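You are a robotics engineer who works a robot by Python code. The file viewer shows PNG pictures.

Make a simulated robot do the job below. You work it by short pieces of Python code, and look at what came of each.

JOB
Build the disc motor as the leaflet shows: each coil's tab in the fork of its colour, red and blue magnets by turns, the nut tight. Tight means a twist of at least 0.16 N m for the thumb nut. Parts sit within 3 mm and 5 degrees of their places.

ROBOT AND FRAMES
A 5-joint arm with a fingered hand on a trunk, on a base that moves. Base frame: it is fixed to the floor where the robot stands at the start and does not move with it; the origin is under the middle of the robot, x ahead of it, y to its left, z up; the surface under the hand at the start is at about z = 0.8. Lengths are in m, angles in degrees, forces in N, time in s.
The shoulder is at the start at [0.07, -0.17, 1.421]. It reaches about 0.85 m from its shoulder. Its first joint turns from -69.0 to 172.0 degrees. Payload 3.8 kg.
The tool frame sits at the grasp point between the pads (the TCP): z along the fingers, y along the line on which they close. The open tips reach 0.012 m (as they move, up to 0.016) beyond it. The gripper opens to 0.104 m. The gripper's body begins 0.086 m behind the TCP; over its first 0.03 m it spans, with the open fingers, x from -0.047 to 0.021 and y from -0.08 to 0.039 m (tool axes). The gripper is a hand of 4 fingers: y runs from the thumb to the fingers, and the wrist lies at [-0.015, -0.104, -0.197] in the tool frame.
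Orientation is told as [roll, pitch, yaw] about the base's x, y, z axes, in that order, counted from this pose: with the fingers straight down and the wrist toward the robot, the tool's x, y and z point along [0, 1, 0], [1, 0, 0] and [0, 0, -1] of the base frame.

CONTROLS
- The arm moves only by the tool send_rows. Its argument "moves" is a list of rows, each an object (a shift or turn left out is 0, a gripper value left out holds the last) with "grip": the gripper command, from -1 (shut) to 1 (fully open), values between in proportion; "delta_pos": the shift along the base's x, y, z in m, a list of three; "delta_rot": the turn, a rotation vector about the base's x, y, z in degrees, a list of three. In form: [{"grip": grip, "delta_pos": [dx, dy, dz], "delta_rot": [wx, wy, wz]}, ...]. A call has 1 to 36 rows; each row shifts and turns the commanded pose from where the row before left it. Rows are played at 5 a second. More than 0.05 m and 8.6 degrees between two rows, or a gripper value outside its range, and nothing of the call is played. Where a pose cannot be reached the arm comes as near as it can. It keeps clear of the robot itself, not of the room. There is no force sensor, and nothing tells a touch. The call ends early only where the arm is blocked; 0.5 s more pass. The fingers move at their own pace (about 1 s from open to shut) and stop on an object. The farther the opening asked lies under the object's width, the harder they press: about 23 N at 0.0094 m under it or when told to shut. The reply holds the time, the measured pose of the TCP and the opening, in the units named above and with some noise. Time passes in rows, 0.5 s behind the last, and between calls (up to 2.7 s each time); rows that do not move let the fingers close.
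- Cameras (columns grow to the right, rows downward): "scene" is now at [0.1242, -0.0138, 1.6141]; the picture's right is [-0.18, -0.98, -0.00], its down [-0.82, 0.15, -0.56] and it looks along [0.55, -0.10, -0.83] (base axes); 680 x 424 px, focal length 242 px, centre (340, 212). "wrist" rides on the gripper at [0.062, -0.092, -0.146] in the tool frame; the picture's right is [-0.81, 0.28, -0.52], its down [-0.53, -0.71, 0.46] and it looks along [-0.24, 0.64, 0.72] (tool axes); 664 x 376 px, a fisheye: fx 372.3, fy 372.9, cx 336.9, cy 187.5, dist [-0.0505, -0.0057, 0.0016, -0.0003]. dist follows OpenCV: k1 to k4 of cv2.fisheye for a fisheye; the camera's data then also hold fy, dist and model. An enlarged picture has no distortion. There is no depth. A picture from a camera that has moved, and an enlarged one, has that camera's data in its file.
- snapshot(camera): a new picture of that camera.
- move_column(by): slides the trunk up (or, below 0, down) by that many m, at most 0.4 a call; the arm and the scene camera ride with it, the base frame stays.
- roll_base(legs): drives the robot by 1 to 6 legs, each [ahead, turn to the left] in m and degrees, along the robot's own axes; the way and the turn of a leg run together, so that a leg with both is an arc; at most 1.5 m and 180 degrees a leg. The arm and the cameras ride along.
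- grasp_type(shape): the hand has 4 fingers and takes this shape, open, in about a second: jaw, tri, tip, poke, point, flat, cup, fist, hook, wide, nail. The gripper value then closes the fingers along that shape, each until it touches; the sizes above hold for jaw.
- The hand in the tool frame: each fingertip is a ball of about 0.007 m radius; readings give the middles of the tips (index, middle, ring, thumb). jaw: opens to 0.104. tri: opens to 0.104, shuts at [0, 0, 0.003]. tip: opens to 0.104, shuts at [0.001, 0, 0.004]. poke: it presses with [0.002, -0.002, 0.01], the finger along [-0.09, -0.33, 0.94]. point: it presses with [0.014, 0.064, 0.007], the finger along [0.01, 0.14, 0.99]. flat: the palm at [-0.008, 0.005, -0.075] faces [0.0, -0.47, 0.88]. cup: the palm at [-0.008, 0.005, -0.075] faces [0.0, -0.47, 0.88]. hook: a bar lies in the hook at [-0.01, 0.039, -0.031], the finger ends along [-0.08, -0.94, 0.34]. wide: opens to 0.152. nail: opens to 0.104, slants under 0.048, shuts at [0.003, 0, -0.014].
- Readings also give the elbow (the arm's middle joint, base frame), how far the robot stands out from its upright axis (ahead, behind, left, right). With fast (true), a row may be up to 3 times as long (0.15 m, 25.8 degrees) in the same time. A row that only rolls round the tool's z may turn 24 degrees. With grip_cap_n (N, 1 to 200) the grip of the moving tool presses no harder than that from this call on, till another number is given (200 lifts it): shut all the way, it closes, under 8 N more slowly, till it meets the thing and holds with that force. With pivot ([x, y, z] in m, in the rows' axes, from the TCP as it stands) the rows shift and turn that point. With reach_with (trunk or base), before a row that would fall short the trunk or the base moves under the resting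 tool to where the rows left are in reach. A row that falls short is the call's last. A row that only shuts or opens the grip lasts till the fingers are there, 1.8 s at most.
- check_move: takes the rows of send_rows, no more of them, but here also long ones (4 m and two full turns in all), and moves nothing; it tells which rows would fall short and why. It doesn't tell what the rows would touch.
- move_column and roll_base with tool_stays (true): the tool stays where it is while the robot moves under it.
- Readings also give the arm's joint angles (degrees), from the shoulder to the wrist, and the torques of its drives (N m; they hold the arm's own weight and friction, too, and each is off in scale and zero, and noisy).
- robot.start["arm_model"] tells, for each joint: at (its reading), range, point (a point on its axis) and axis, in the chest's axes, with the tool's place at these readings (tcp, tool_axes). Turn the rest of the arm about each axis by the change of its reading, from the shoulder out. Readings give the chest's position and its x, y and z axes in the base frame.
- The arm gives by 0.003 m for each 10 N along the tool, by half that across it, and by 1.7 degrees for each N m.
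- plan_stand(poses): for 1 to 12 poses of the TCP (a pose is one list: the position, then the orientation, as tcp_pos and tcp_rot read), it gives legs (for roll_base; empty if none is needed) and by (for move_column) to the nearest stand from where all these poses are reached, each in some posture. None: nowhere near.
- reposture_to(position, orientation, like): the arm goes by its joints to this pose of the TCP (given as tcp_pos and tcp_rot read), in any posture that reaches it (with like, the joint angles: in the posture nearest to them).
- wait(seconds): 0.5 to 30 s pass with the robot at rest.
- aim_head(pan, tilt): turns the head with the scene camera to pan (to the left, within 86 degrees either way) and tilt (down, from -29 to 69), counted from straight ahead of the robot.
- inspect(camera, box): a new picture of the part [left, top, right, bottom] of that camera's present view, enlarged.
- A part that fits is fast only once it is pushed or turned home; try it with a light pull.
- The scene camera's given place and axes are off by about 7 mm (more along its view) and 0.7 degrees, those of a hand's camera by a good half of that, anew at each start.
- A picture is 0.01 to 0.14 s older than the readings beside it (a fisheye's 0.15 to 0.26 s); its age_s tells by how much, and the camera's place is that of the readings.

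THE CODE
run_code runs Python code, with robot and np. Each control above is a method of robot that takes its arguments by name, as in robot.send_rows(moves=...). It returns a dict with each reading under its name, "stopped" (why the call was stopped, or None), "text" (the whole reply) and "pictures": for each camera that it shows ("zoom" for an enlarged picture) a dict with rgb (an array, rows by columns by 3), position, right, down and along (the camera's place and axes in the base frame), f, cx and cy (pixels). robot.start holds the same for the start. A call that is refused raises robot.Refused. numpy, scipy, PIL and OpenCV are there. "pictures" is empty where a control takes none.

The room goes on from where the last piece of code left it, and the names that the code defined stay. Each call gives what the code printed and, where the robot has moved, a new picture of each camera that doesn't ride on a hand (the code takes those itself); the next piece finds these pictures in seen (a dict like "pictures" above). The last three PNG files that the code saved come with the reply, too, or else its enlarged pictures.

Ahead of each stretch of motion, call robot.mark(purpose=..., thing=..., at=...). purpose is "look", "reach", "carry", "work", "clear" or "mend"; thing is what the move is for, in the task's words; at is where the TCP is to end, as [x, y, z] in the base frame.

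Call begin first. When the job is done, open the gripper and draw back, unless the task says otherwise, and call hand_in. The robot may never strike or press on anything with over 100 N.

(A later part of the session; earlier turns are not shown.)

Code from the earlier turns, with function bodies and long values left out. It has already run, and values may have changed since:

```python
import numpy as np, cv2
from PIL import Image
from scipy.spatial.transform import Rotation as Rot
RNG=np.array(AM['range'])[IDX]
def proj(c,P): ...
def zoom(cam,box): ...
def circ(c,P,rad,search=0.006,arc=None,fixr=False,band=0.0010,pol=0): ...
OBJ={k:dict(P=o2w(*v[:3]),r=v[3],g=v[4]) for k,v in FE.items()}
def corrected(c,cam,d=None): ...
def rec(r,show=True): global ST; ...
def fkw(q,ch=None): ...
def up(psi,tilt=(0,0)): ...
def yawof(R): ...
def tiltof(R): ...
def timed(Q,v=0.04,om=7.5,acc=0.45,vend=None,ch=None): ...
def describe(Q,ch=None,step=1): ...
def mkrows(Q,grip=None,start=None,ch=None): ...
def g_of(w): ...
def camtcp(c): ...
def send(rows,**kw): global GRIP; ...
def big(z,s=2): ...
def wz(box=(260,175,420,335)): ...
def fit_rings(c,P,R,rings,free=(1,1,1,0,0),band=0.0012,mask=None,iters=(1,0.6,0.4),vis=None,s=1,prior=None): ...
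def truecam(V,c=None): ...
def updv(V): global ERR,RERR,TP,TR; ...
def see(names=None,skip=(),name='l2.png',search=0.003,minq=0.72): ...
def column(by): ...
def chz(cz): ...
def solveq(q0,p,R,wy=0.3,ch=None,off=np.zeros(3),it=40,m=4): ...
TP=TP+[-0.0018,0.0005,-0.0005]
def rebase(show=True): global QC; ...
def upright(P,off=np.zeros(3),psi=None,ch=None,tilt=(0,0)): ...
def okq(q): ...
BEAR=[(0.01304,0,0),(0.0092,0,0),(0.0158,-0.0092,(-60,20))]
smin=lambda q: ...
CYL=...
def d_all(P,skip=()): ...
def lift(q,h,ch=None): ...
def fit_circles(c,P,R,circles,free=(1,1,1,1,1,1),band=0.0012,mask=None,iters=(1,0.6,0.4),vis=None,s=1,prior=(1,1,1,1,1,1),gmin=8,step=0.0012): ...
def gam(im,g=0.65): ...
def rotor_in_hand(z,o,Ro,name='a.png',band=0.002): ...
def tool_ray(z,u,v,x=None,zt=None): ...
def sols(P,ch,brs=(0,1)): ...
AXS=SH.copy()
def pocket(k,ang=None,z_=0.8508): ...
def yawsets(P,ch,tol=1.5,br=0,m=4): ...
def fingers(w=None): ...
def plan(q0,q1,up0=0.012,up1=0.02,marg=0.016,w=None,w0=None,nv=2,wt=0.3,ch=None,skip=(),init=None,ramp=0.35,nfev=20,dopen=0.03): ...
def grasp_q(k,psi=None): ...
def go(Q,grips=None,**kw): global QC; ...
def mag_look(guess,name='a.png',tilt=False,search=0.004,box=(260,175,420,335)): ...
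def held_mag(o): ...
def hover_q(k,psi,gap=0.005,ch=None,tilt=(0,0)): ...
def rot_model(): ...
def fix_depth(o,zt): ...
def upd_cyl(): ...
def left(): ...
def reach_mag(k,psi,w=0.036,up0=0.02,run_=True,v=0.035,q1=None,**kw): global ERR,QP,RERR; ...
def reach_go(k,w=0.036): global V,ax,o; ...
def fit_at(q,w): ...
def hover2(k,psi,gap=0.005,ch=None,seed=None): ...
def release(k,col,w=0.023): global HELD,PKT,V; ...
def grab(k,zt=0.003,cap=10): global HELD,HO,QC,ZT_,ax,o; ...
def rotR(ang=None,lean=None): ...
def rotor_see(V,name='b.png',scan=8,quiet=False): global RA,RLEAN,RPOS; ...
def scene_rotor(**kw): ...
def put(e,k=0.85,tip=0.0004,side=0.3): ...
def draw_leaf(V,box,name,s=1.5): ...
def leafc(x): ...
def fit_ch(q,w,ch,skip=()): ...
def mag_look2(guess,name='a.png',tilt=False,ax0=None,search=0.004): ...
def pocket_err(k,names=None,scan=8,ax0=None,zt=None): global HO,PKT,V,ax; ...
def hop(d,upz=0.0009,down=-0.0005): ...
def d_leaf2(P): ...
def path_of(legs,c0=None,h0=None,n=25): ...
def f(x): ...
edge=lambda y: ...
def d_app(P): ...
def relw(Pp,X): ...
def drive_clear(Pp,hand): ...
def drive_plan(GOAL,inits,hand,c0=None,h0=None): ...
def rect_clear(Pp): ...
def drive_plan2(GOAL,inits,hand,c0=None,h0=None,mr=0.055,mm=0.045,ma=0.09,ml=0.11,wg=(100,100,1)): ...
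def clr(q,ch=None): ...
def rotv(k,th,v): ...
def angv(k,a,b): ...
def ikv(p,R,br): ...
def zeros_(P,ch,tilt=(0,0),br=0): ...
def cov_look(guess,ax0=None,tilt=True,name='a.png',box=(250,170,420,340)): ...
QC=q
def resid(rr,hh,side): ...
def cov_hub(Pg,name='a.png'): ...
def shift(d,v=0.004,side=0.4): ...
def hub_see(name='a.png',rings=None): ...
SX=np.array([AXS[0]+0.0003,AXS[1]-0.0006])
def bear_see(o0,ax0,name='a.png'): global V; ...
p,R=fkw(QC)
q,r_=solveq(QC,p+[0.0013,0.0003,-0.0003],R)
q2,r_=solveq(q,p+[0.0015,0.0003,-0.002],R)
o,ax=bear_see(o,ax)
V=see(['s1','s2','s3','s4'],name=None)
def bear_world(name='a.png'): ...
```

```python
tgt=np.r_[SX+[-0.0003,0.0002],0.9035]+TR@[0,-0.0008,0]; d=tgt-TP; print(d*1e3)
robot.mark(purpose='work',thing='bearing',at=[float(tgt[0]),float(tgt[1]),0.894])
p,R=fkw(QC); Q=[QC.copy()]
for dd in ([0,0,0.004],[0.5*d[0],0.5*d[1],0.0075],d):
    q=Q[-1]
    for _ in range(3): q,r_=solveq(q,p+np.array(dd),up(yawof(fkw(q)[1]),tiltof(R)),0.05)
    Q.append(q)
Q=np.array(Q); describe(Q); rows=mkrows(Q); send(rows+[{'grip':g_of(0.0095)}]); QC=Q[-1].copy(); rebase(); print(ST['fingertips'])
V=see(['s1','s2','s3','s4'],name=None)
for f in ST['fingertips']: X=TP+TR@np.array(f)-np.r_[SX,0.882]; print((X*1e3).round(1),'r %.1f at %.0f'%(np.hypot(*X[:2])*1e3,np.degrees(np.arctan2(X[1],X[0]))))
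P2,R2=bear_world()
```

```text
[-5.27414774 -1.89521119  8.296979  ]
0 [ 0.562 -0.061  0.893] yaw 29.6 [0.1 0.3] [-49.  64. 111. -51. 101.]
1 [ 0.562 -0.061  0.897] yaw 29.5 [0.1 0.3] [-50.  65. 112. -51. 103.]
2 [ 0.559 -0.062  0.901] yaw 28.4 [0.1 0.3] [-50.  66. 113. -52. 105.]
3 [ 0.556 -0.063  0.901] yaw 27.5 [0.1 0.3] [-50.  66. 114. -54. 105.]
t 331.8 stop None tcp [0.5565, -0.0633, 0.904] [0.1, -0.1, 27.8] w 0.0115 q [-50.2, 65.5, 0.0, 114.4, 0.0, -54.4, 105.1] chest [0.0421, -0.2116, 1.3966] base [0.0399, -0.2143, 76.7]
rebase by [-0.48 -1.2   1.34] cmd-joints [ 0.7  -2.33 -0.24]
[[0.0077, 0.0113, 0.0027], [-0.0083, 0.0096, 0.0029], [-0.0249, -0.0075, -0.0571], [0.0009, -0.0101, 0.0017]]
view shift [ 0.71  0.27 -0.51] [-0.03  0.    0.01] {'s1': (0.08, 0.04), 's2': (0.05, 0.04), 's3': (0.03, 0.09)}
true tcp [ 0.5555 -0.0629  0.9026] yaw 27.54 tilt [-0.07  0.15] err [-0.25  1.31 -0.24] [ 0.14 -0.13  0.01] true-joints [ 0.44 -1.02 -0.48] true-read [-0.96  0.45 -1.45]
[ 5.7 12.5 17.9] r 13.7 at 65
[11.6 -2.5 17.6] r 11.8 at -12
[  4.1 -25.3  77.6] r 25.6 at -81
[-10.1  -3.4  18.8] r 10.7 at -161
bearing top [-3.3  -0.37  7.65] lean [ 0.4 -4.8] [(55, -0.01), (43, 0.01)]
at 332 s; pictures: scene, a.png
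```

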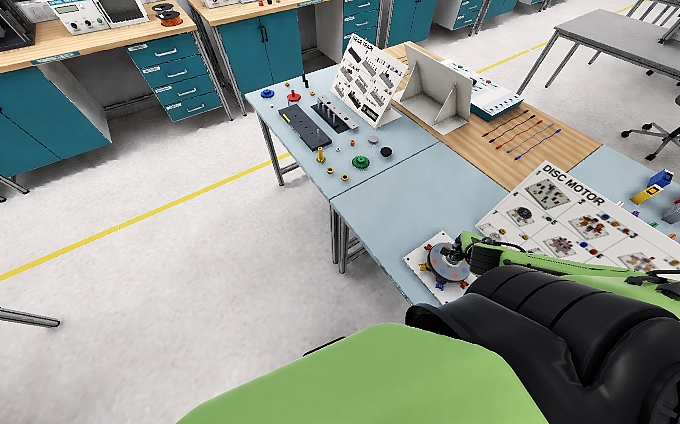

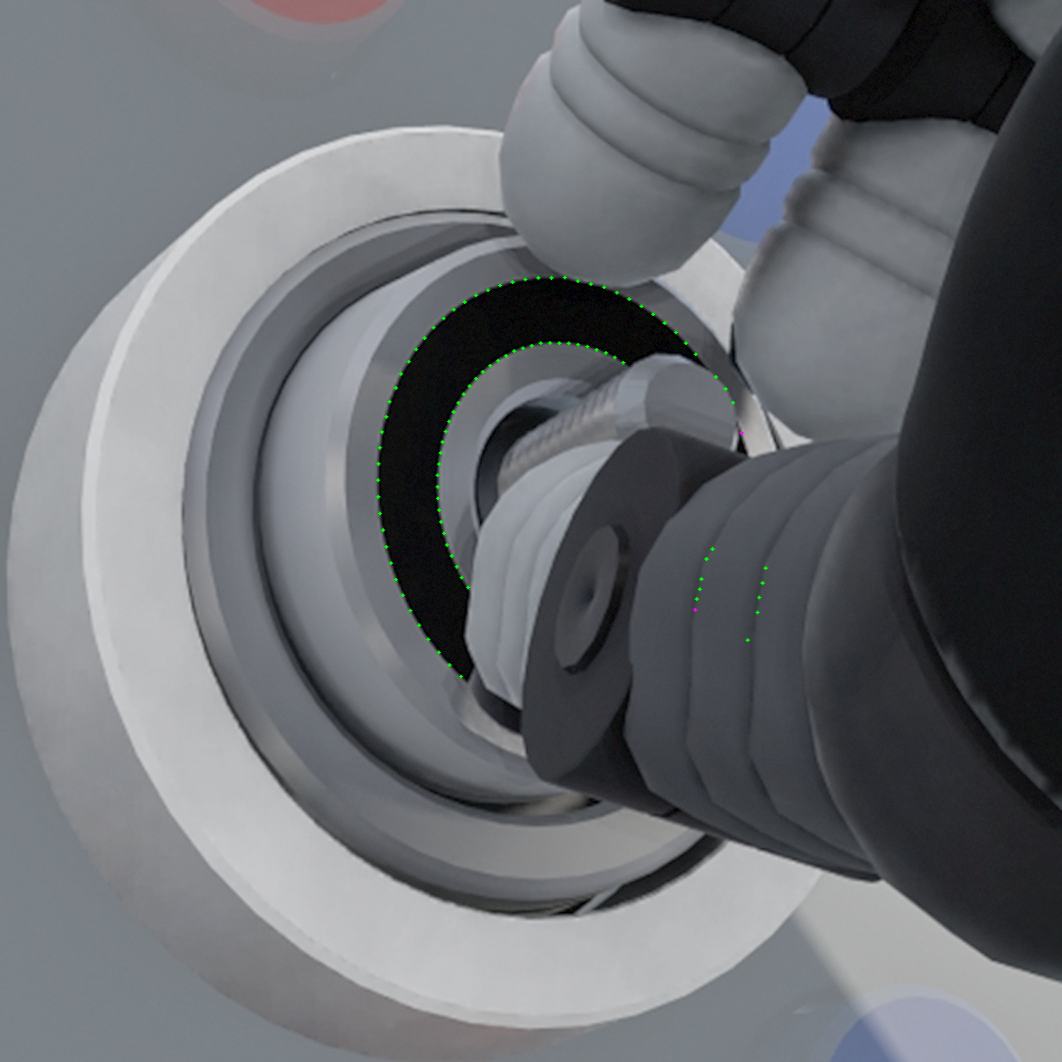

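```python
column(-0.0065); rebase(); print(ST['fingertips'],ST['joint torques'])
V=see(['s1','s2','s3','s4'],name=None); P2,R2=bear_world(); P,R=rotor_see(V,scan=4,name=None)
```

```text
t 332.5 stop None tcp [0.5578, -0.063, 0.8964] [0.1, -0.1, 27.8] w 0.0109 q [-50.2, 65.5, 0.0, 114.2, 0.0, -54.3, 105.0] chest [0.0428, -0.2121, 1.3905] base [0.0399, -0.2143, 76.7]
q-qc [ 0.64 -0.61 -0.12 -0.2  -0.91]
rebase by [-0.19  0.92 -0.55] cmd-joints [-0.59 -0.77 -0.31]
[[0.0093, 0.012, 0.0047], [-0.0088, 0.0115, 0.0031], [-0.0249, -0.0071, -0.0549], [0.0, -0.0138, 0.0029]] [1.46, 6.42, -0.74, 2.12, 0.11, -0.16, -0.12]
view shift [-0.73 -0.69  2.09] [-0.07 -0.04 -0.07] {'s1': (0.0, 0.05), 's2': (0.07, 0.04), 's3': (0.04, 0.07)}
true tcp [ 0.5559 -0.0624  0.8975] yaw 27.48 tilt [-0.19  0.01] err [-0.21  1.36  1.53] [ 0.11 -0.17 -0.1 ] true-joints [-0.8   0.59  1.22] true-read [-1.89  0.61  1.08]
bearing top [ 1.02 -0.05  0.14] lean [ 0.6 -6.4] [(38, 0.06), (45, -0.06)]
rotor off [-0.26 -0.6   0.39] lean [-0.88  0.55] angle 57.46 [105, 67, 11, 29, 22, 32, 21, 35, 35, 6, 3]
at 332 s; pictures: scene, a.png
```

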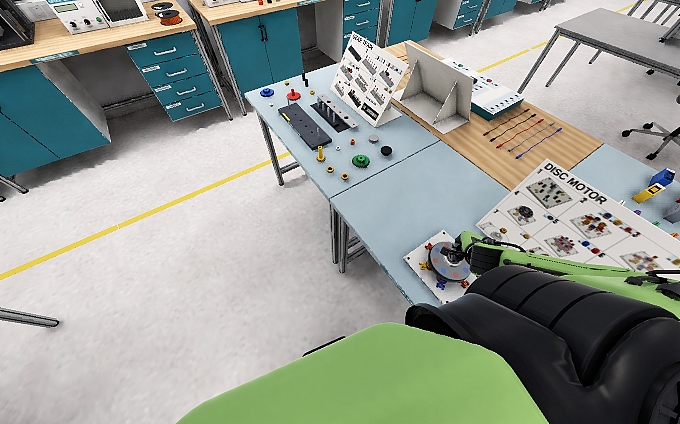

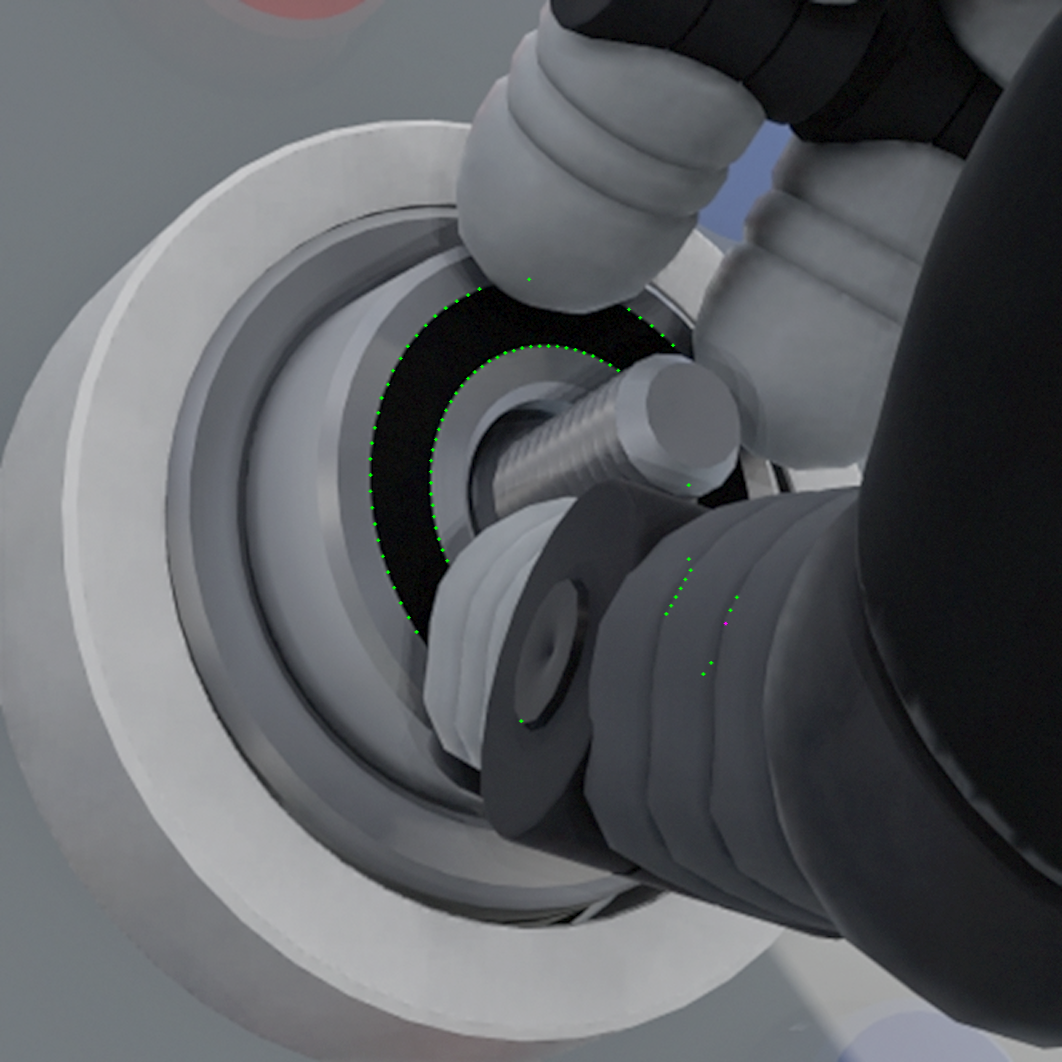

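```python
c0=truecam(V); uv=proj(c0,np.r_[AXS[:2],0.882])[0]; z=zoom('wrist',(uv[0]-55,min(uv[1]-55,266),uv[0]+55,min(uv[1]+55,376))); c=truecam(V,z); vis=gam(big(z,1.6))
Pt,_,inf=fit_rings(c,np.r_[SX,0.899],np.eye(3),[(0.003,0,0)],(1,1,0,0,0),band=0.0009); print('tip',((Pt-np.r_[SX,0.899])*1e3).round(2),inf)
Pw,Rw,inf=fit_rings(c,np.r_[SX+[0.0003,-0.001],0.8757],np.eye(3),[(0.0216,0,(-110,90))],(1,1,0,0,0),band=0.0009); print('white',((Pw-np.r_[SX,0.8757])*1e3).round(2),inf)
t=np.linspace(0,2*np.pi,120); X=np.stack([np.cos(t),np.sin(t),0*t],1)
for Pc,r__,col in ((np.r_[Pt[:2],0.882],0.01304,(255,255,0)),(np.r_[Pt[:2],0.882],0.0092,(255,255,0)),(np.r_[Pt[:2],0.876],0.016,(255,0,0)),(np.r_[Pt[:2],0.882],0.005,(0,255,255))):
    for u,v in proj(c,Pc+r__*X)*1.6: cv2.circle(vis,(int(u),int(v)),1,col,-1)
for zz in (0.882,0.883,0.884,0.885,0.886):
    P2,R2,info=fit_rings(c,np.r_[Pt[:2],0.882]+(zz-0.882)*np.array([-0.73,0,1])+[0.0008,0,0],Rot.from_rotvec([0.1,0,0]).as_matrix(),[(0.01304,0,(-150,10)),(0.0092,0,(-170,0))],(1,1,0,1,1),band=0.0008); print(zz,((P2-np.r_[Pt[:2],0.882])*1e3).round(2),np.degrees(R2[:2,2]).round(1),info)
Image.fromarray(vis).save('a.png')
```

```text
tip [-0.56  0.48  0.  ] [(68, -0.03)]
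white [ 0.03 -0.39  0.  ] [(49, 0.01)]
0.882 [ 1.87 -0.6   0.  ] [-0.  -4.1] [(30, 0.05), (36, -0.03)]
0.883 [-0.54  0.04  1.  ] [ -5.1 -18.9] [(19, 0.05), (21, -0.03)]
0.884 [-1.27  0.08  2.  ] [ -4.7 -19.4] [(18, 0.06), (22, -0.04)]
0.885 [-1.93  0.08  3.  ] [ -3.9 -19.2] [(20, 0.07), (22, -0.04)]
0.886 [-2.64  0.11  4.  ] [ -3.2 -19.5] [(20, 0.05), (22, -0.04)]
at 332 s; pictures: a.png
```

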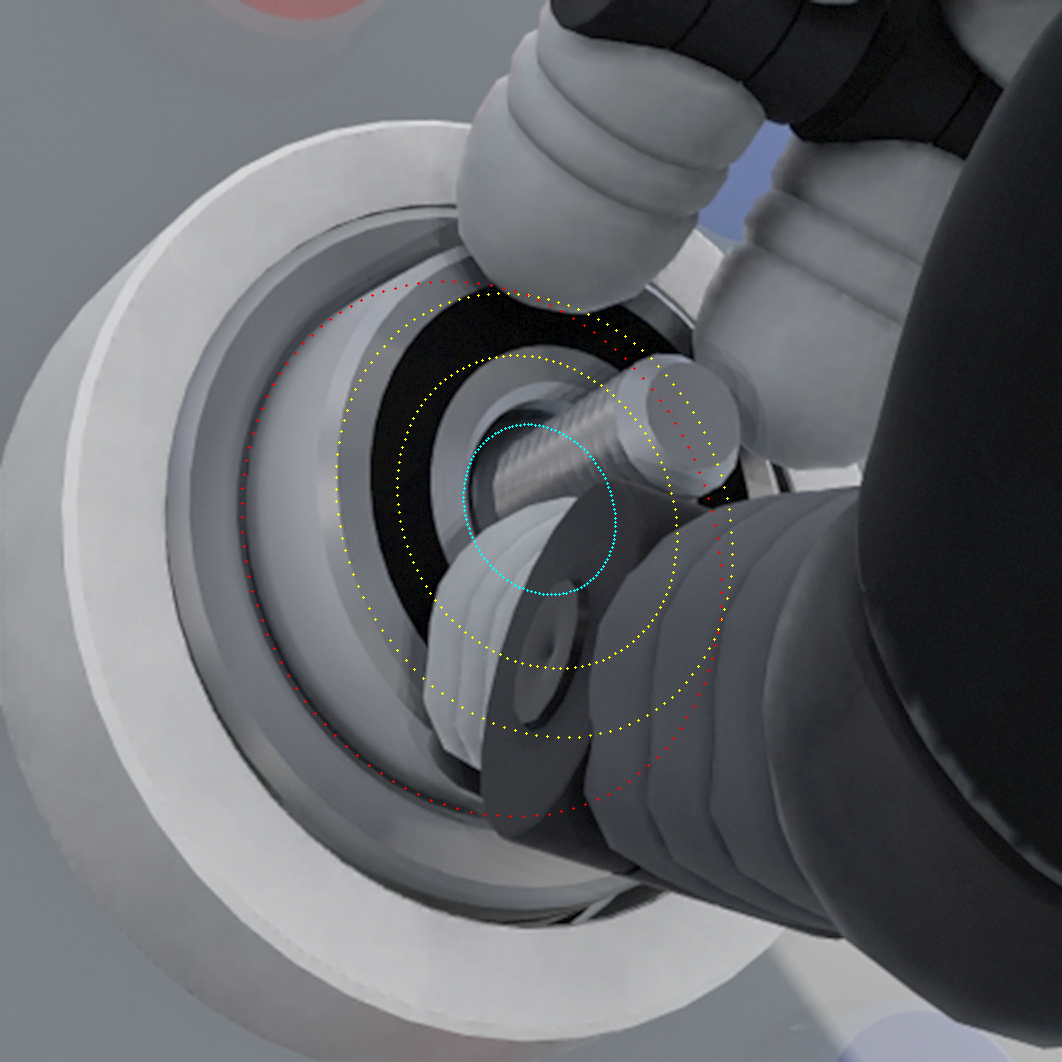

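```python
def bear_ov(name='a.png'):
    global V
    V=see(['s1','s2','s3','s4'],name=None)
    c0=truecam(V); uv=proj(c0,np.r_[AXS[:2],0.882])[0]; z=zoom('wrist',(uv[0]-55,min(uv[1]-55,266),uv[0]+55,min(uv[1]+55,376))); c=truecam(V,z); vis=gam(big(z,1.6))
    Pt,_,inf=fit_rings(c,np.r_[SX,0.899],np.eye(3),[(0.003,0,0)],(1,1,0,0,0),band=0.0009); print('tip',((Pt-np.r_[SX,0.899])*1e3).round(2),inf)
    Pw,Rw,inf=fit_rings(c,np.r_[SX+[0.0003,-0.0005],0.8757],np.eye(3),[(0.0216,0,(-110,90))],(1,1,0,0,0),band=0.0012); print('white',((Pw-np.r_[Pt[:2],0.8757])*1e3).round(2),inf)
    for Pc,r__,col in ((np.r_[Pt[:2],0.882],0.01304,(255,255,0)),(np.r_[Pt[:2],0.882],0.0092,(255,255,0)),(np.r_[Pt[:2],0.876],0.016,(255,0,0))):
        for u,v in proj(c,Pc+r__*X)*1.6: cv2.circle(vis,(int(u),int(v)),1,col,-1)
    Image.fromarray(vis).save(name); return c,Pt
column(-0.0025); rebase(); print(ST['fingertips'],ST['joint torques']); c,Pt=bear_ov()
```

```text
t 333.0 stop None tcp [0.5563, -0.0633, 0.8952] [0.1, -0.2, 27.8] w 0.0107 q [-50.3, 65.9, 0.0, 114.6, 0.0, -54.6, 105.4] chest [0.0419, -0.2132, 1.3884] base [0.0399, -0.2143, 76.7]
q-qc [-0.    0.43  0.35 -0.27  0.39]
rebase by [ 0.42  0.93 -1.  ] cmd-joints [ 0.47 -1.4  -3.31]
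[[0.0082, 0.0117, 0.0045], [-0.0089, 0.0114, 0.0042], [-0.0249, -0.0071, -0.0549], [0.0, -0.0138, 0.0029]] [0.25, 6.09, -0.74, 1.59, 0.11, 0.28, -0.13]
view shift [ 0.   -0.47  0.27] [-0.09  0.03 -0.1 ] {'s1': (0.08, 0.05), 's2': (0.05, 0.04), 's3': (0.07, 0.09)}
true tcp [ 0.5553 -0.0624  0.8954] yaw 27.52 tilt [-0.17  0.08] err [-0.71  1.36  2.02] [ 0.04 -0.04 -0.1 ] true-joints [-0.24 -0.04 -1.29] true-read [-0.97  0.95  0.16]
tip [-0.38  0.29  0.  ] [(70, -0.03)]
white [ 0.46 -0.86  0.  ] [(49, 0.01)]
at 333 s; pictures: scene, a.png
```

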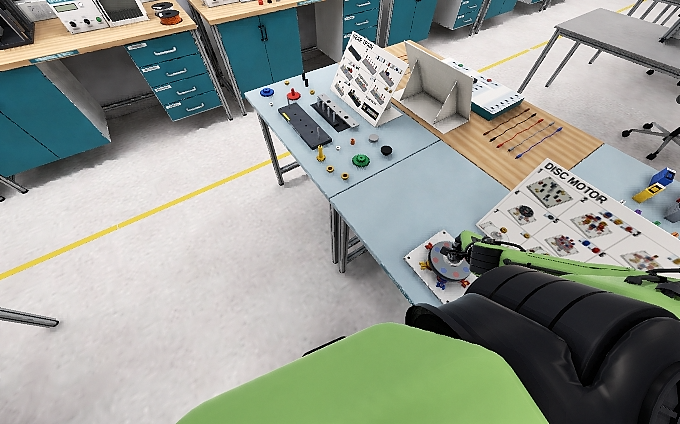

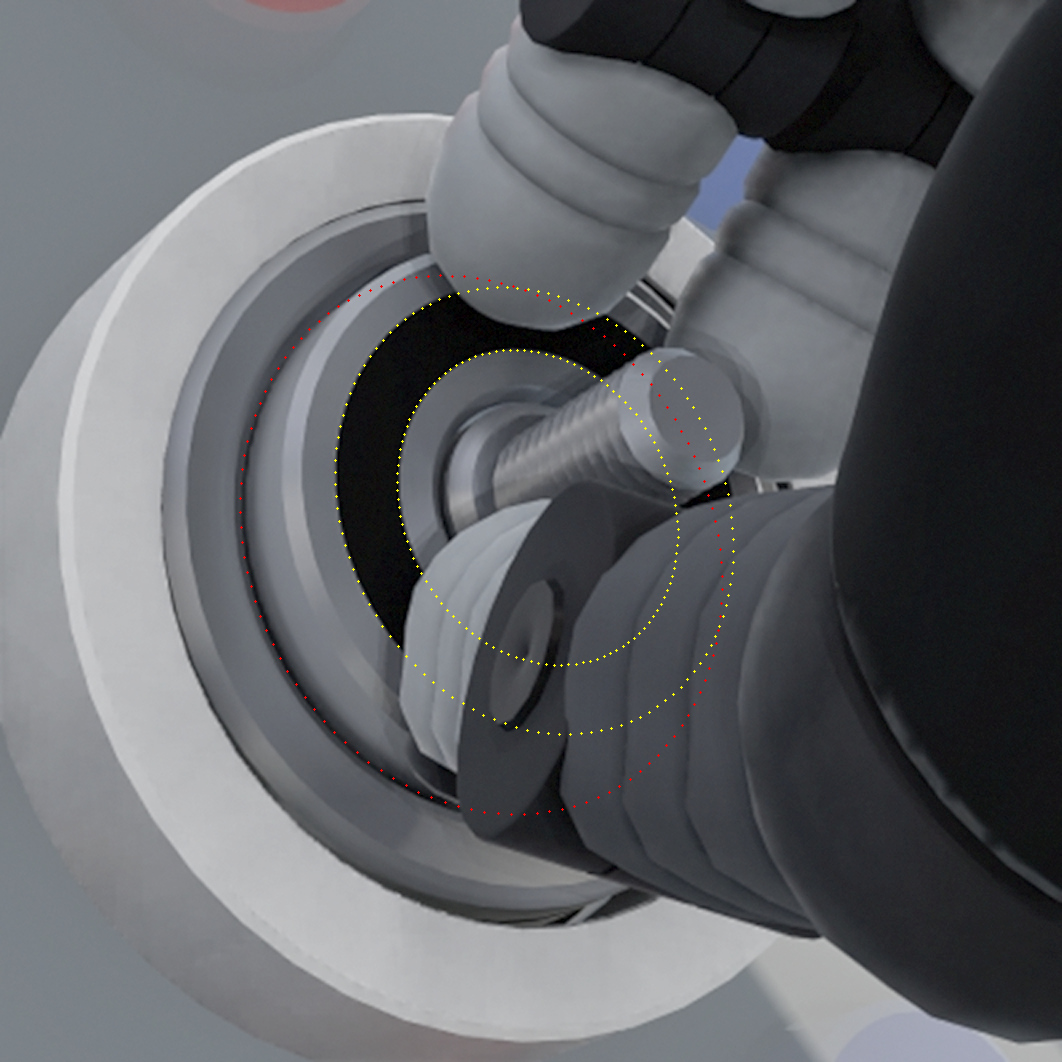

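```python
CYL['bear']=[SX[0],SX[1],0.016,0.882]
PN=np.r_[OBJ['nut']['P'][:2],0.8125]
for cz in np.arange(1.38,1.485,0.015): print(round(cz,3),zeros_(PN,chz(cz)))
def resid_curve(zrel,yws=np.arange(-60,111,10.)):
    ch=chz(1.44); P=np.r_[SX,1.44+zrel]; Rr=np.array([ch[1].T@up(y) for y in yws]); q,rs,ok=ikv((ch[1].T@(P-ch[0]))[None],Rr,0); ok&=((q>RNG[:,0]+3)&(q<RNG[:,1]-3)).all(-1); return np.where(ok,rs,np.nan),q
print(np.arange(-60,111,10.))
for zr in np.arange(-0.50,-0.575,-0.01): print(round(zr,3),resid_curve(zr)[0].round(1))
print(resid_curve(-0.53)[1].round(0))
```

```text
1.38 [(87, array([-62.,  37.,  35.,  65.,  29.]))]
1.395 [(81, array([-58.,  35.,  30.,  65.,  32.]))]
1.41 [(75, array([-54.,  33.,  24.,  65.,  35.]))]
1.425 []
1.44 []
1.455 [(-55, array([-60.,  32.,  74., -46., 156.]))]
1.47 [(-55, array([-56.,  30.,  70., -44., 153.]))]
1.485 [(-55, array([-53.,  29.,  65., -42., 151.]))]
[-60. -50. -40. -30. -20. -10.   0.  10.  20.  30.  40.  50.  60.  70.
  80.  90. 100. 110.]
-0.5 [  nan -12.3  -9.9  -8.1  -6.8  -5.8  -4.9  -3.7  -1.9   0.4   3.4   6.7
  10.1   nan   nan   nan   2.   -8. ]
-0.51 [  nan -10.8  -8.4  -6.5  -5.2  -4.2  -3.4  -2.5  -1.2   0.4   2.4   4.4
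   6.    6.5   5.1   1.1  -5.4 -14.1]
-0.52 [-12.6  -9.5  -6.9  -5.   -3.6  -2.7  -2.   -1.3  -0.5   0.6   1.7   2.8
   3.3   2.7   0.4  -3.9 -10.3 -18.6]
-0.53 [-11.4  -8.1  -5.5  -3.5  -2.1  -1.3  -0.7  -0.2   0.2   0.8   1.3   1.6
   1.3  -0.1  -3.   -7.7 -14.1 -22.1]
-0.54 [-10.1  -6.8  -4.2  -2.1  -0.8   0.1   0.6   0.8   0.9   1.    1.    0.7
  -0.3  -2.4  -5.7 -10.7 -17.2 -25.2]
-0.55 [ -8.9  -5.6  -2.9  -0.8   0.6   1.4   1.7   1.8   1.6   1.3   0.8  -0.1
  -1.6  -4.2  -8.  -13.2 -19.8 -27.7]
-0.56 [ -7.8  -4.4  -1.7   0.4   1.8   2.6   2.9   2.7   2.3   1.7   0.7  -0.6
  -2.7  -5.7  -9.8 -15.3 -22.  -30. ]
-0.57 [ -6.7  -3.3  -0.5   1.6   3.    3.8   3.9   3.6   3.    2.    0.7  -1.1
  -3.6  -7.  -11.5 -17.1 -24.  -32. ]
[[ -10.   37.   93. -110.  131.]
 [ -14.   37.   97. -106.  126.]
 [ -17.   38.  100. -101.  121.]
 [ -21.   39.  103.  -96.  116.]
 [ -24.   40.  105.  -90.  111.]
 [ -28.   43.  107.  -83.  106.]
 [ -32.   45.  108.  -75.  102.]
 [ -36.   48.  108.  -67.   98.]
 [ -40.   51.  108.  -58.   94.]
 [ -43.   54.  107.  -49.   90.]
 [ -46.   58.  106.  -40.   86.]
 [ -49.   61.  103.  -31.   82.]
 [ -51.   63.  101.  -21.   76.]
 [ -51.   65.   98.  -12.   70.]
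 [ -51.   66.   94.   -3.   64.]
 [ -49.   66.   90.    5.   57.]
 [ -46.   66.   87.   12.   50.]
 [ -42.   65.   83.   19.   44.]]
at 333 s; pictures: none, as the robot has not moved
```

```python
robot.mark(purpose='clear',thing='bearing',at=(fkw(QC)[0]+[0,0,0.068]).tolist()); column(0.068); rebase()
V=see(['s1','s2','s3','s4'],name=None); P2,R2=bear_world('a.png'); P,R=rotor_see(V,scan=4,name='b.png')
ERR=np.array([-0.0007,0.001,-0.0002]); RERR=np.eye(3); NO=np.array([-0.0003,-0.0012,0])
q1=upright(PN+[0,0,0.002]-ERR,NO,psi=-55); print(q1.round(0),yawof(fkw(q1)[1]),smin(q1),okq(q1),clr(q1)); CYL['tray']=[0.53,-0.66,0.10,0.825]
QQ=plan(QC,q1,w=0.044,w0=0.011,up0=0.0,up1=0.03,dopen=0.03,marg=0.016); QP=timed(QQ,v=0.04,vend=0.009); describe(QP)
for q in QP:
    p,R=fkw(q); H=np.array(fingers(0.044)); print(round((d_all(p+ERR+H[:,:3]@R.T)-H[:,3]).min()*1e3),end=' ')
```

```text
t 334.4 stop None tcp [0.5561, -0.0635, 0.9606] [0.1, -0.1, 27.5] w 0.0108 q [-50.1, 65.2, 0.0, 114.2, 0.0, -54.4, 104.8] chest [0.0431, -0.2126, 1.4556] base [0.0399, -0.2143, 76.7]
q-qc [-0.26  0.27  0.23 -0.21  0.46]
rebase by [-0.77 -0.45  1.21] cmd-joints [-0.29  0.24  0.57]
view shift [-1.14 -0.91  0.79] [-0.08  0.05 -0.06] {'s1': (0.01, 0.04), 's2': (0.04, 0.03), 's3': (0.03, 0.07)}
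true tcp [ 0.555  -0.0638  0.961 ] yaw 27.50 tilt [-0.02  0.03] err [-1.14 -0.07 -0.35] [-0.01  0.02  0.03] true-joints [-1.43  0.17  0.22] true-read [-1.11 -0.32  0.38]
bearing top [-0.85  0.22  1.66] lean [-0.1  0.1] [(90, 0.02), (76, -0.01)]
rotor off [-0.12 -0.61  0.69] lean [-0.34  0.1 ] angle 57.59 [151, 70, 29, 33, 16, 10, 27, 27, 52, 9, 17]
[-60.  32.  74. -45. 154.] -54.05657635282823 0.3996952159375541 True {'leaf': (0.268, 16), 'app': (0.313, 18), 'leaf2': (0.554, 17)}
costs [np.float64(0.22), np.float64(0.22), np.float64(0.22)]
clear mm [51 44 34 46 46 62 62 50 40 32 28 26 12  7] min inner 15.4 max tilt 3.7 body [0.201 0.074 0.094]
0 [ 0.556 -0.064  0.961] yaw 27.5 [-0.  0.] [-50.  65. 114. -55. 105.]
1 [ 0.556 -0.072  0.957] yaw 25.4 [0.4 0.2] [-51.  64. 114. -55. 106.]
2 [ 0.556 -0.092  0.945] yaw 20.2 [1.4 0.6] [-51.  62. 112. -55. 109.]
3 [ 0.557 -0.121  0.929] yaw 12.9 [2.4 0.7] [-52.  59. 110. -56. 113.]
4 [ 0.558 -0.152  0.914] yaw 5.6 [3.  0.4] [-53.  57. 108. -57. 117.]
5 [ 0.56  -0.183  0.9  ] yaw -1.8 [ 2.9 -0.1] [-54.  54. 105. -58. 121.]
6 [ 0.563 -0.216  0.886] yaw -9.1 [ 2.2 -0.8] [-54.  51. 102. -59. 125.]
7 [ 0.567 -0.251  0.874] yaw -16.4 [ 0.9 -1.5] [-54.  49.  98. -59. 129.]
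8 [ 0.569 -0.288  0.863] yaw -23.6 [-0.8 -1.9] [-54.  46.  94. -60. 133.]
9 [ 0.566 -0.326  0.853] yaw -30.3 [-2.3 -2. ] [-55.  44.  90. -60. 138.]
10 [ 0.557 -0.363  0.846] yaw -36.1 [-3.2 -1.8] [-56.  42.  87. -58. 142.]
11 [ 0.542 -0.399  0.841] yaw -41.2 [-3.2 -1.3] [-58.  40.  85. -56. 146.]
12 [ 0.523 -0.431  0.838] yaw -45.5 [-2.4 -0.9] [-60.  38.  83. -53. 150.]
13 [ 0.508 -0.454  0.836] yaw -48.6 [-1.6 -0.5] [-62.  36.  82. -51. 153.]
14 [ 0.496 -0.47   0.833] yaw -50.8 [-1.  -0.2] [-63.  35.  81. -49. 154.]
15 [ 0.489 -0.481  0.829] yaw -52.4 [-0.5 -0.1] [-63.  34.  79. -47. 155.]
16 [ 0.484 -0.487  0.823] yaw -53.4 [-0.1  0. ] [-62.  33.  77. -46. 155.]
17 [ 0.483 -0.489  0.817] yaw -53.9 [-0.  0.] [-61.  32.  75. -45. 155.]
18 [ 0.483 -0.489  0.815] yaw -54.1 [-0.  0.] [-60.  32.  74. -45. 154.]
54 48 37 42 40 52 61 63 53 42 34 29 27 23 13 10 9 6 4
at 334 s; pictures: scene, a.png, b.png
```

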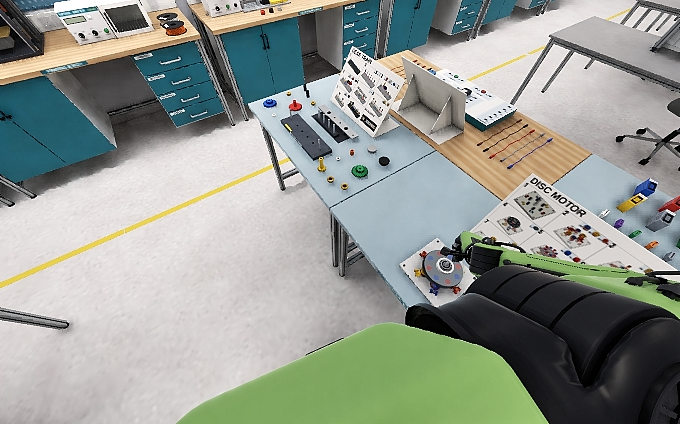

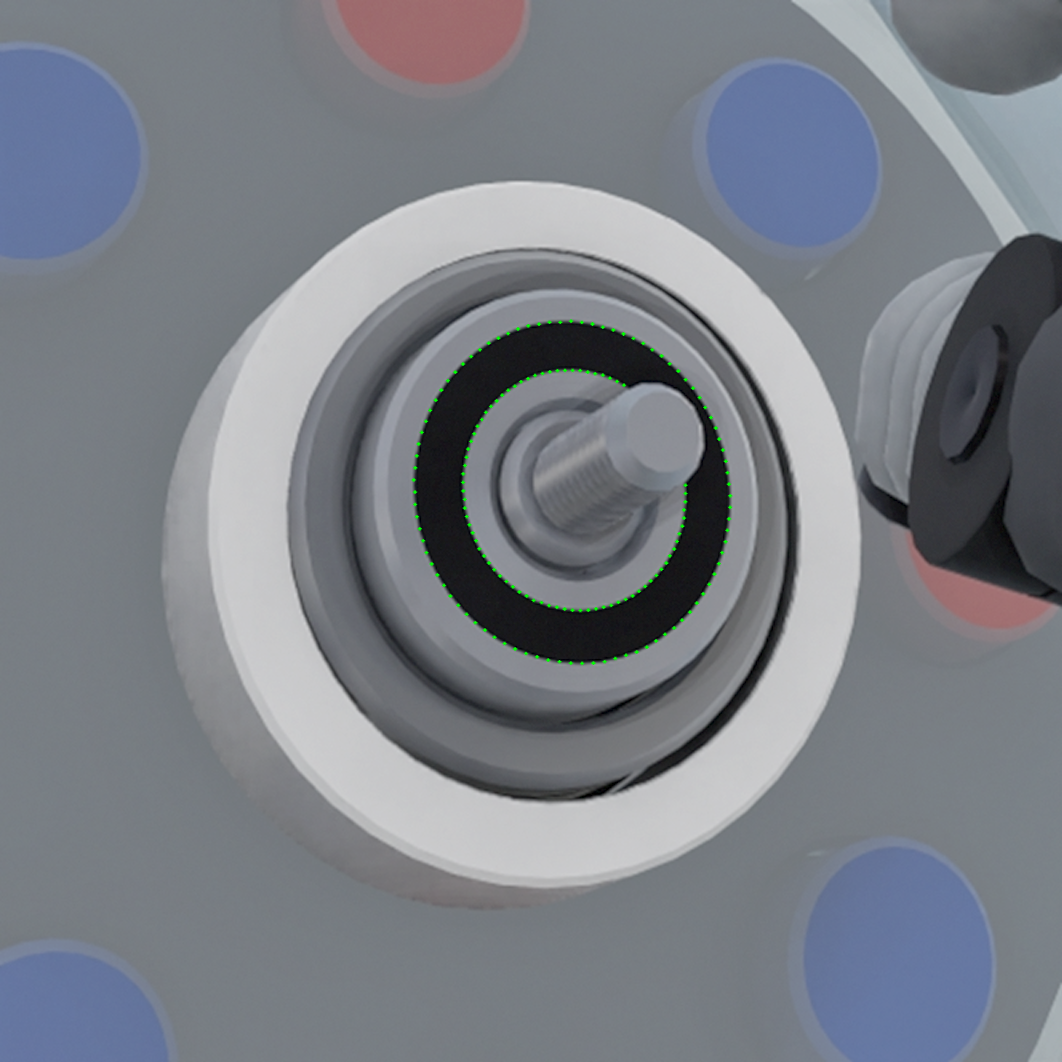

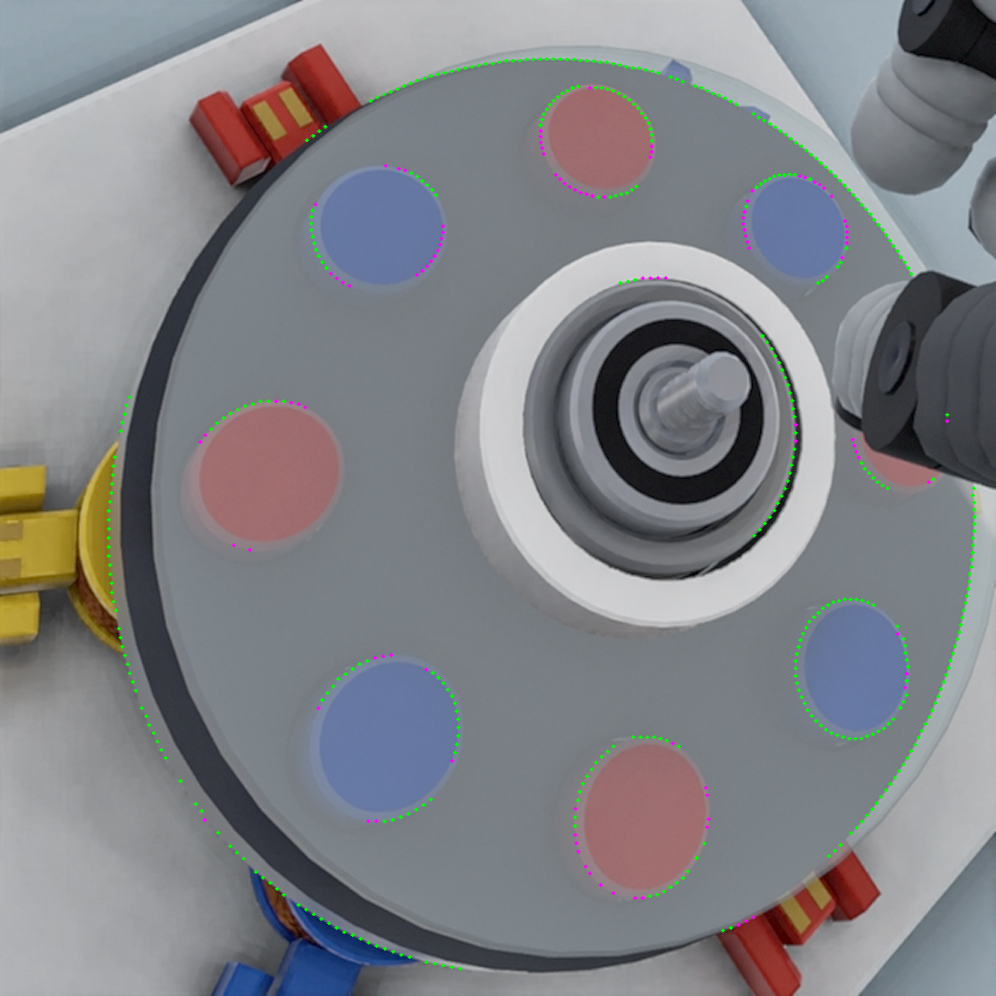

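```python
robot.mark(purpose='reach',thing='thumb nut',at=PN.tolist()); go(QP,[(0.03,0.044)])
z=wz(); Image.fromarray(gam(big(z))[150:1200,100:1150]).save('a.png'); p,R=camtcp(z); print(p,'map',(R.T@(OBJ['nut']['P']-p)*1e3).round(2),OBJ['nut'],ST['fingertips'])
c=corrected(z,'wrist')
for r__ in (0.0139,0.0045): P1,r1,inl,_,_=circ(c,OBJ['nut']['P'],r__,0.004,band=0.0008); print((R.T@(P1-p)*1e3).round(2),round(r1*1e3,2),inl)
```

```text
t 338.3 stop None tcp [0.4824, -0.4885, 0.8141] [0.0, 0.0, -54.1] w 0.0434 q [-60.3, 31.7, 0.0, 74.7, 0.0, -44.9, 154.5] chest [0.0431, -0.2126, 1.4555] base [0.0399, -0.2143, 76.7]
q-qc [-0.1   0.07  0.29 -0.3   0.17]
rebase by [-0.12  0.11  0.07] cmd-joints [-0.23 -0.33 -0.7 ]
[ 0.48228069 -0.4878224   0.81501232] map [-0.43 -1.35  0.27] {'P': array([ 0.48114122, -0.4869859 ,  0.81474173]), 'r': np.float64(0.014056922981177668), 'g': 'nut'} [[0.0086, 0.0288, 0.0038], [-0.0088, 0.0293, 0.0041], [-0.0249, -0.0071, -0.0549], [0.0007, -0.0296, 0.0032]]
[ 0.38 -1.39  0.27] 13.79 0.7888888888888889
[ 0.34 -1.35  0.27] 4.31 0.9111111111111111
at 338 s; pictures: scene, a.png
```

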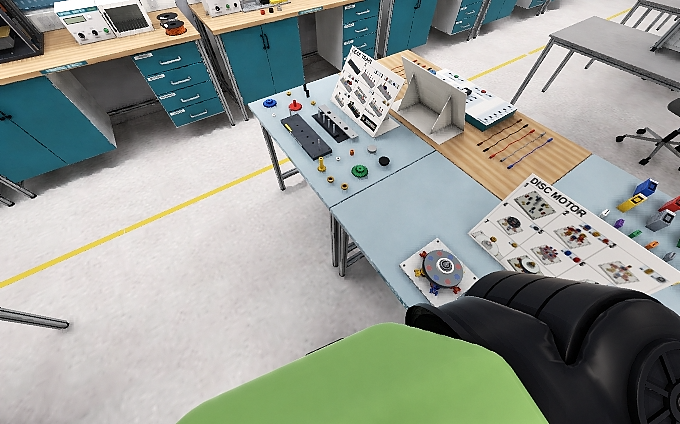

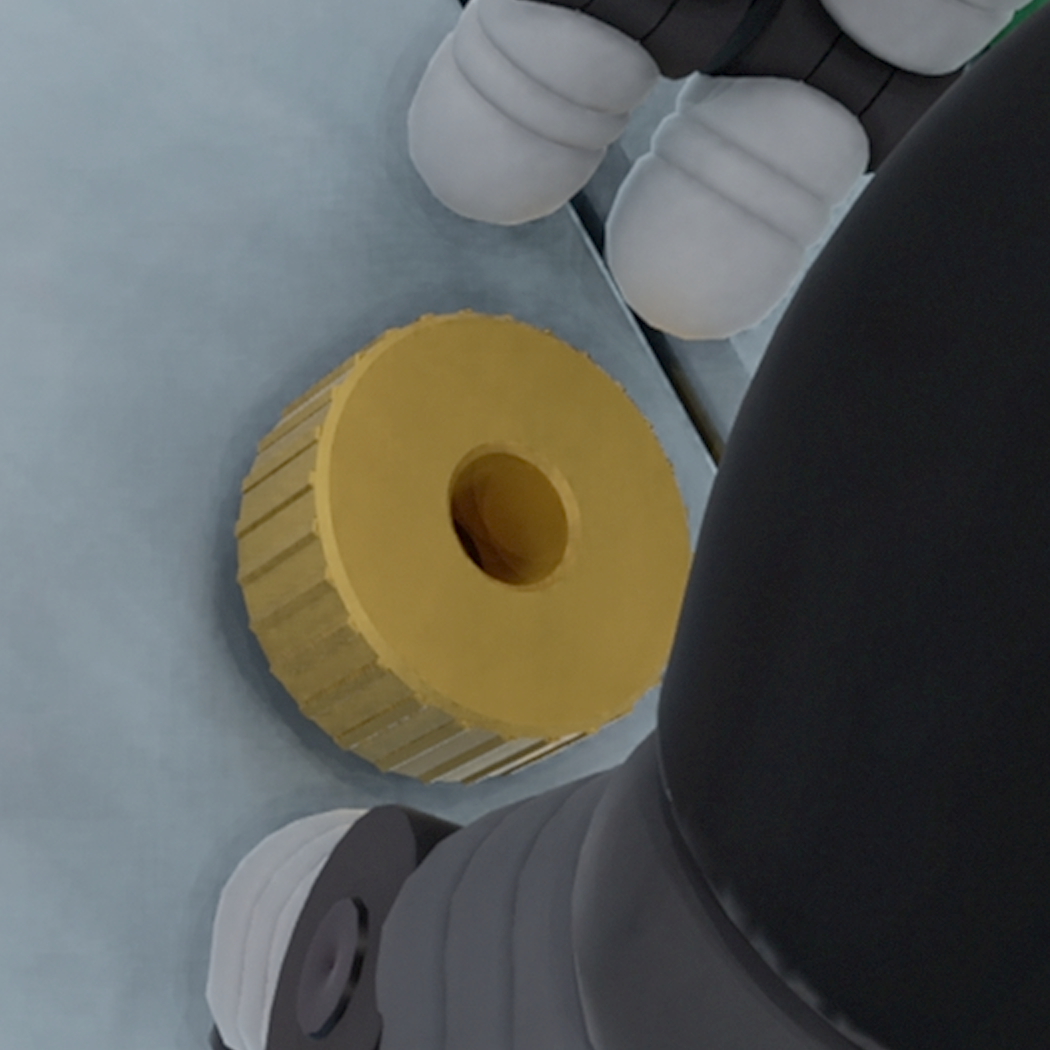

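```python
P=P1.copy(); vis=gam(big(z))
for Pc,r__,col in ((P,0.0132,(255,0,0)),(P-[0,0,0.0008],0.014,(0,255,0)),(P,0.0049,(0,0,255)),(P-[0,0,0.0006],0.0043,(0,255,255)),(P-[0,0,0.012],0.014,(255,0,255)),(P-[0,0,0.0167],0.014,(255,255,255)),(P-[0,0,0.0167],0.0043,(255,255,255)),(P-[0,0,0.008],0.0043,(255,0,255))):
    for u,v in proj(c,Pc+r__*X)*2: cv2.circle(vis,(int(u),int(v)),1,col,-1)
Image.fromarray(vis[400:1000,280:880]).resize((1100,1100),Image.BICUBIC).save('a.png')
z2=zoom('wrist',(322,242,350,270)); Image.fromarray(gam(gam(big(z2,1.2)))).save('b.png')
```

```text
at 338 s; pictures: a.png, b.png
```

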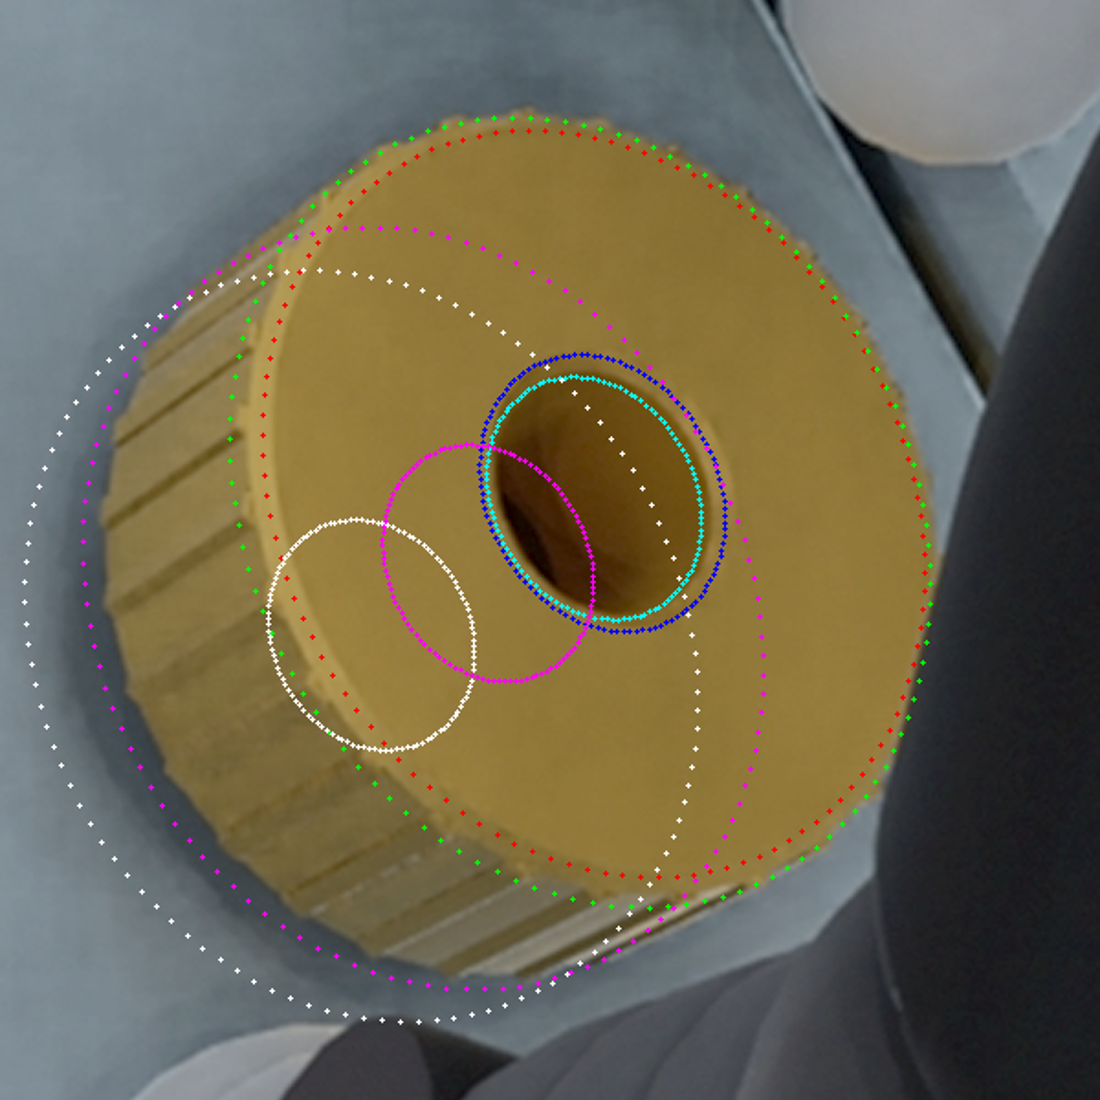

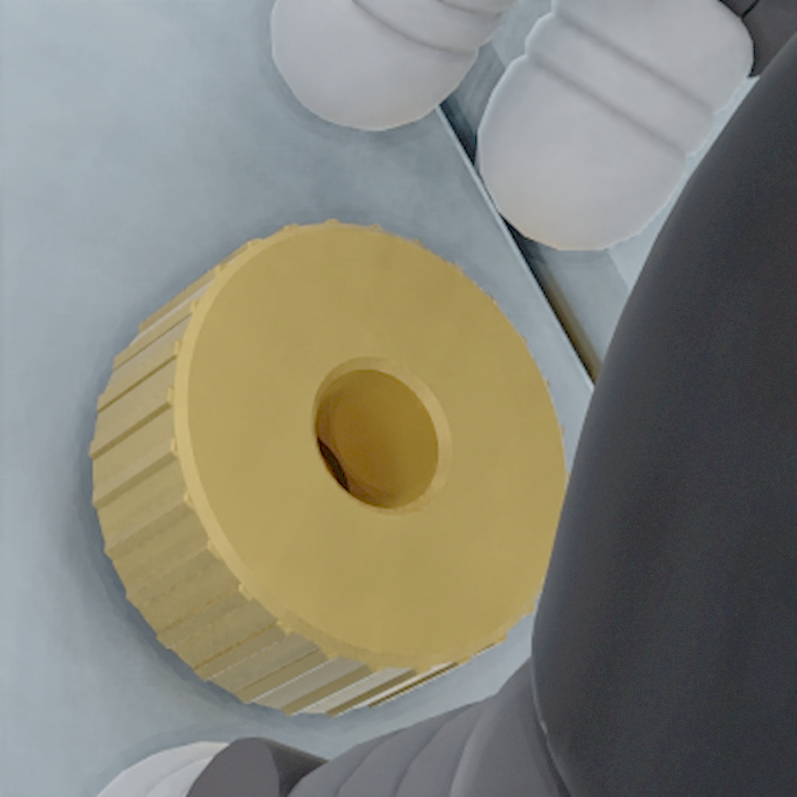

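```python
NUT=[(0.0138,-0.0005,(110,250)),(0.0132,0,(-80,60)),(0.00435,-0.0006,(110,250)),(0.0049,0,(-70,70)),(0.0139,-0.0105,(-60,40))]
def nut_fit(c,P,zz=np.array([0,0,1.]),tilt=True,vis=None,s=2,prior=(1,1,0.001,0.05,0.05),band=0.0006):
    Rg=Rot.from_rotvec(np.cross([0,0,1.],zz)).as_matrix(); P1,r_,inl,_,_=circ(c,P,0.0043,0.003,band=0.0006)
    return fit_rings(c,P1,Rg,NUT,(1,1,1,tilt,tilt),band=band,vis=vis,s=s,prior=prior)
for i,rg in enumerate(NUT): print(rg,fit_rings(c,P,np.eye(3),[rg],(1,0,0,0,0),band=0.0006,prior=(1e-7,1,1,1,1),iters=(1,))[2])
def nut_look(guess,ax0=None,name='a.png',tilt=True):
    z=wz(); c=corrected(z,'wrist'); p,R=camtcp(z); vis=gam(big(z)); P2,R2,info=nut_fit(c,p+R@guess,np.array([0,0,1.]) if ax0 is None else R@ax0,tilt,vis)
    if name: Image.fromarray(vis[150:1200,100:1150]).save(name)
    o=R.T@(P2-p); ax=R.T@R2[:,2]; print('in tool',(o*1e3).round(2),'axis',np.degrees(ax[:2]).round(2),info); return o,ax
o,ax=nut_look(np.array([0.00036,-0.00137,0.0003]),name='b.png')
send([{'grip':-1}],grip_cap_n=15); print(ST['fingertips'])
o,ax=nut_look(o)
```

```text
(0.0138, -0.0005, (110, 250)) [(17, 0.21)]
(0.0132, 0, (-80, 60)) [(1, 0.51)]
(0.00435, -0.0006, (110, 250)) [(7, 0.25)]
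(0.0049, 0, (-70, 70)) [(1, -0.5)]
(0.0139, -0.0105, (-60, 40)) [(20, -0.03)]
in tool [ 0.85 -2.19 -1.65] axis [-0.88  1.11] [(29, -0.02), (31, 0.02), (35, -0.01), (26, -0.12), (19, 0.03)]
t 340.2 stop None tcp [0.4828, -0.4882, 0.8144] [0.1, -0.1, -54.1] w 0.0182 q [-60.3, 31.7, 0.0, 74.8, 0.0, -45.0, 154.6] chest [0.0431, -0.2125, 1.4556] base [0.0399, -0.2143, 76.7]
[[0.009, 0.0159, 0.004], [-0.0086, 0.016, 0.0041], [-0.0249, -0.0064, -0.061], [-0.0005, -0.0178, 0.0031]]
in tool [ 1.5  -1.28 -3.81] axis [-0.61  2.18] [(21, -0.02), (23, 0.03), (35, -0.01), (26, -0.09), (15, 0.1)]
at 340 s; pictures: scene, b.png, a.png
```

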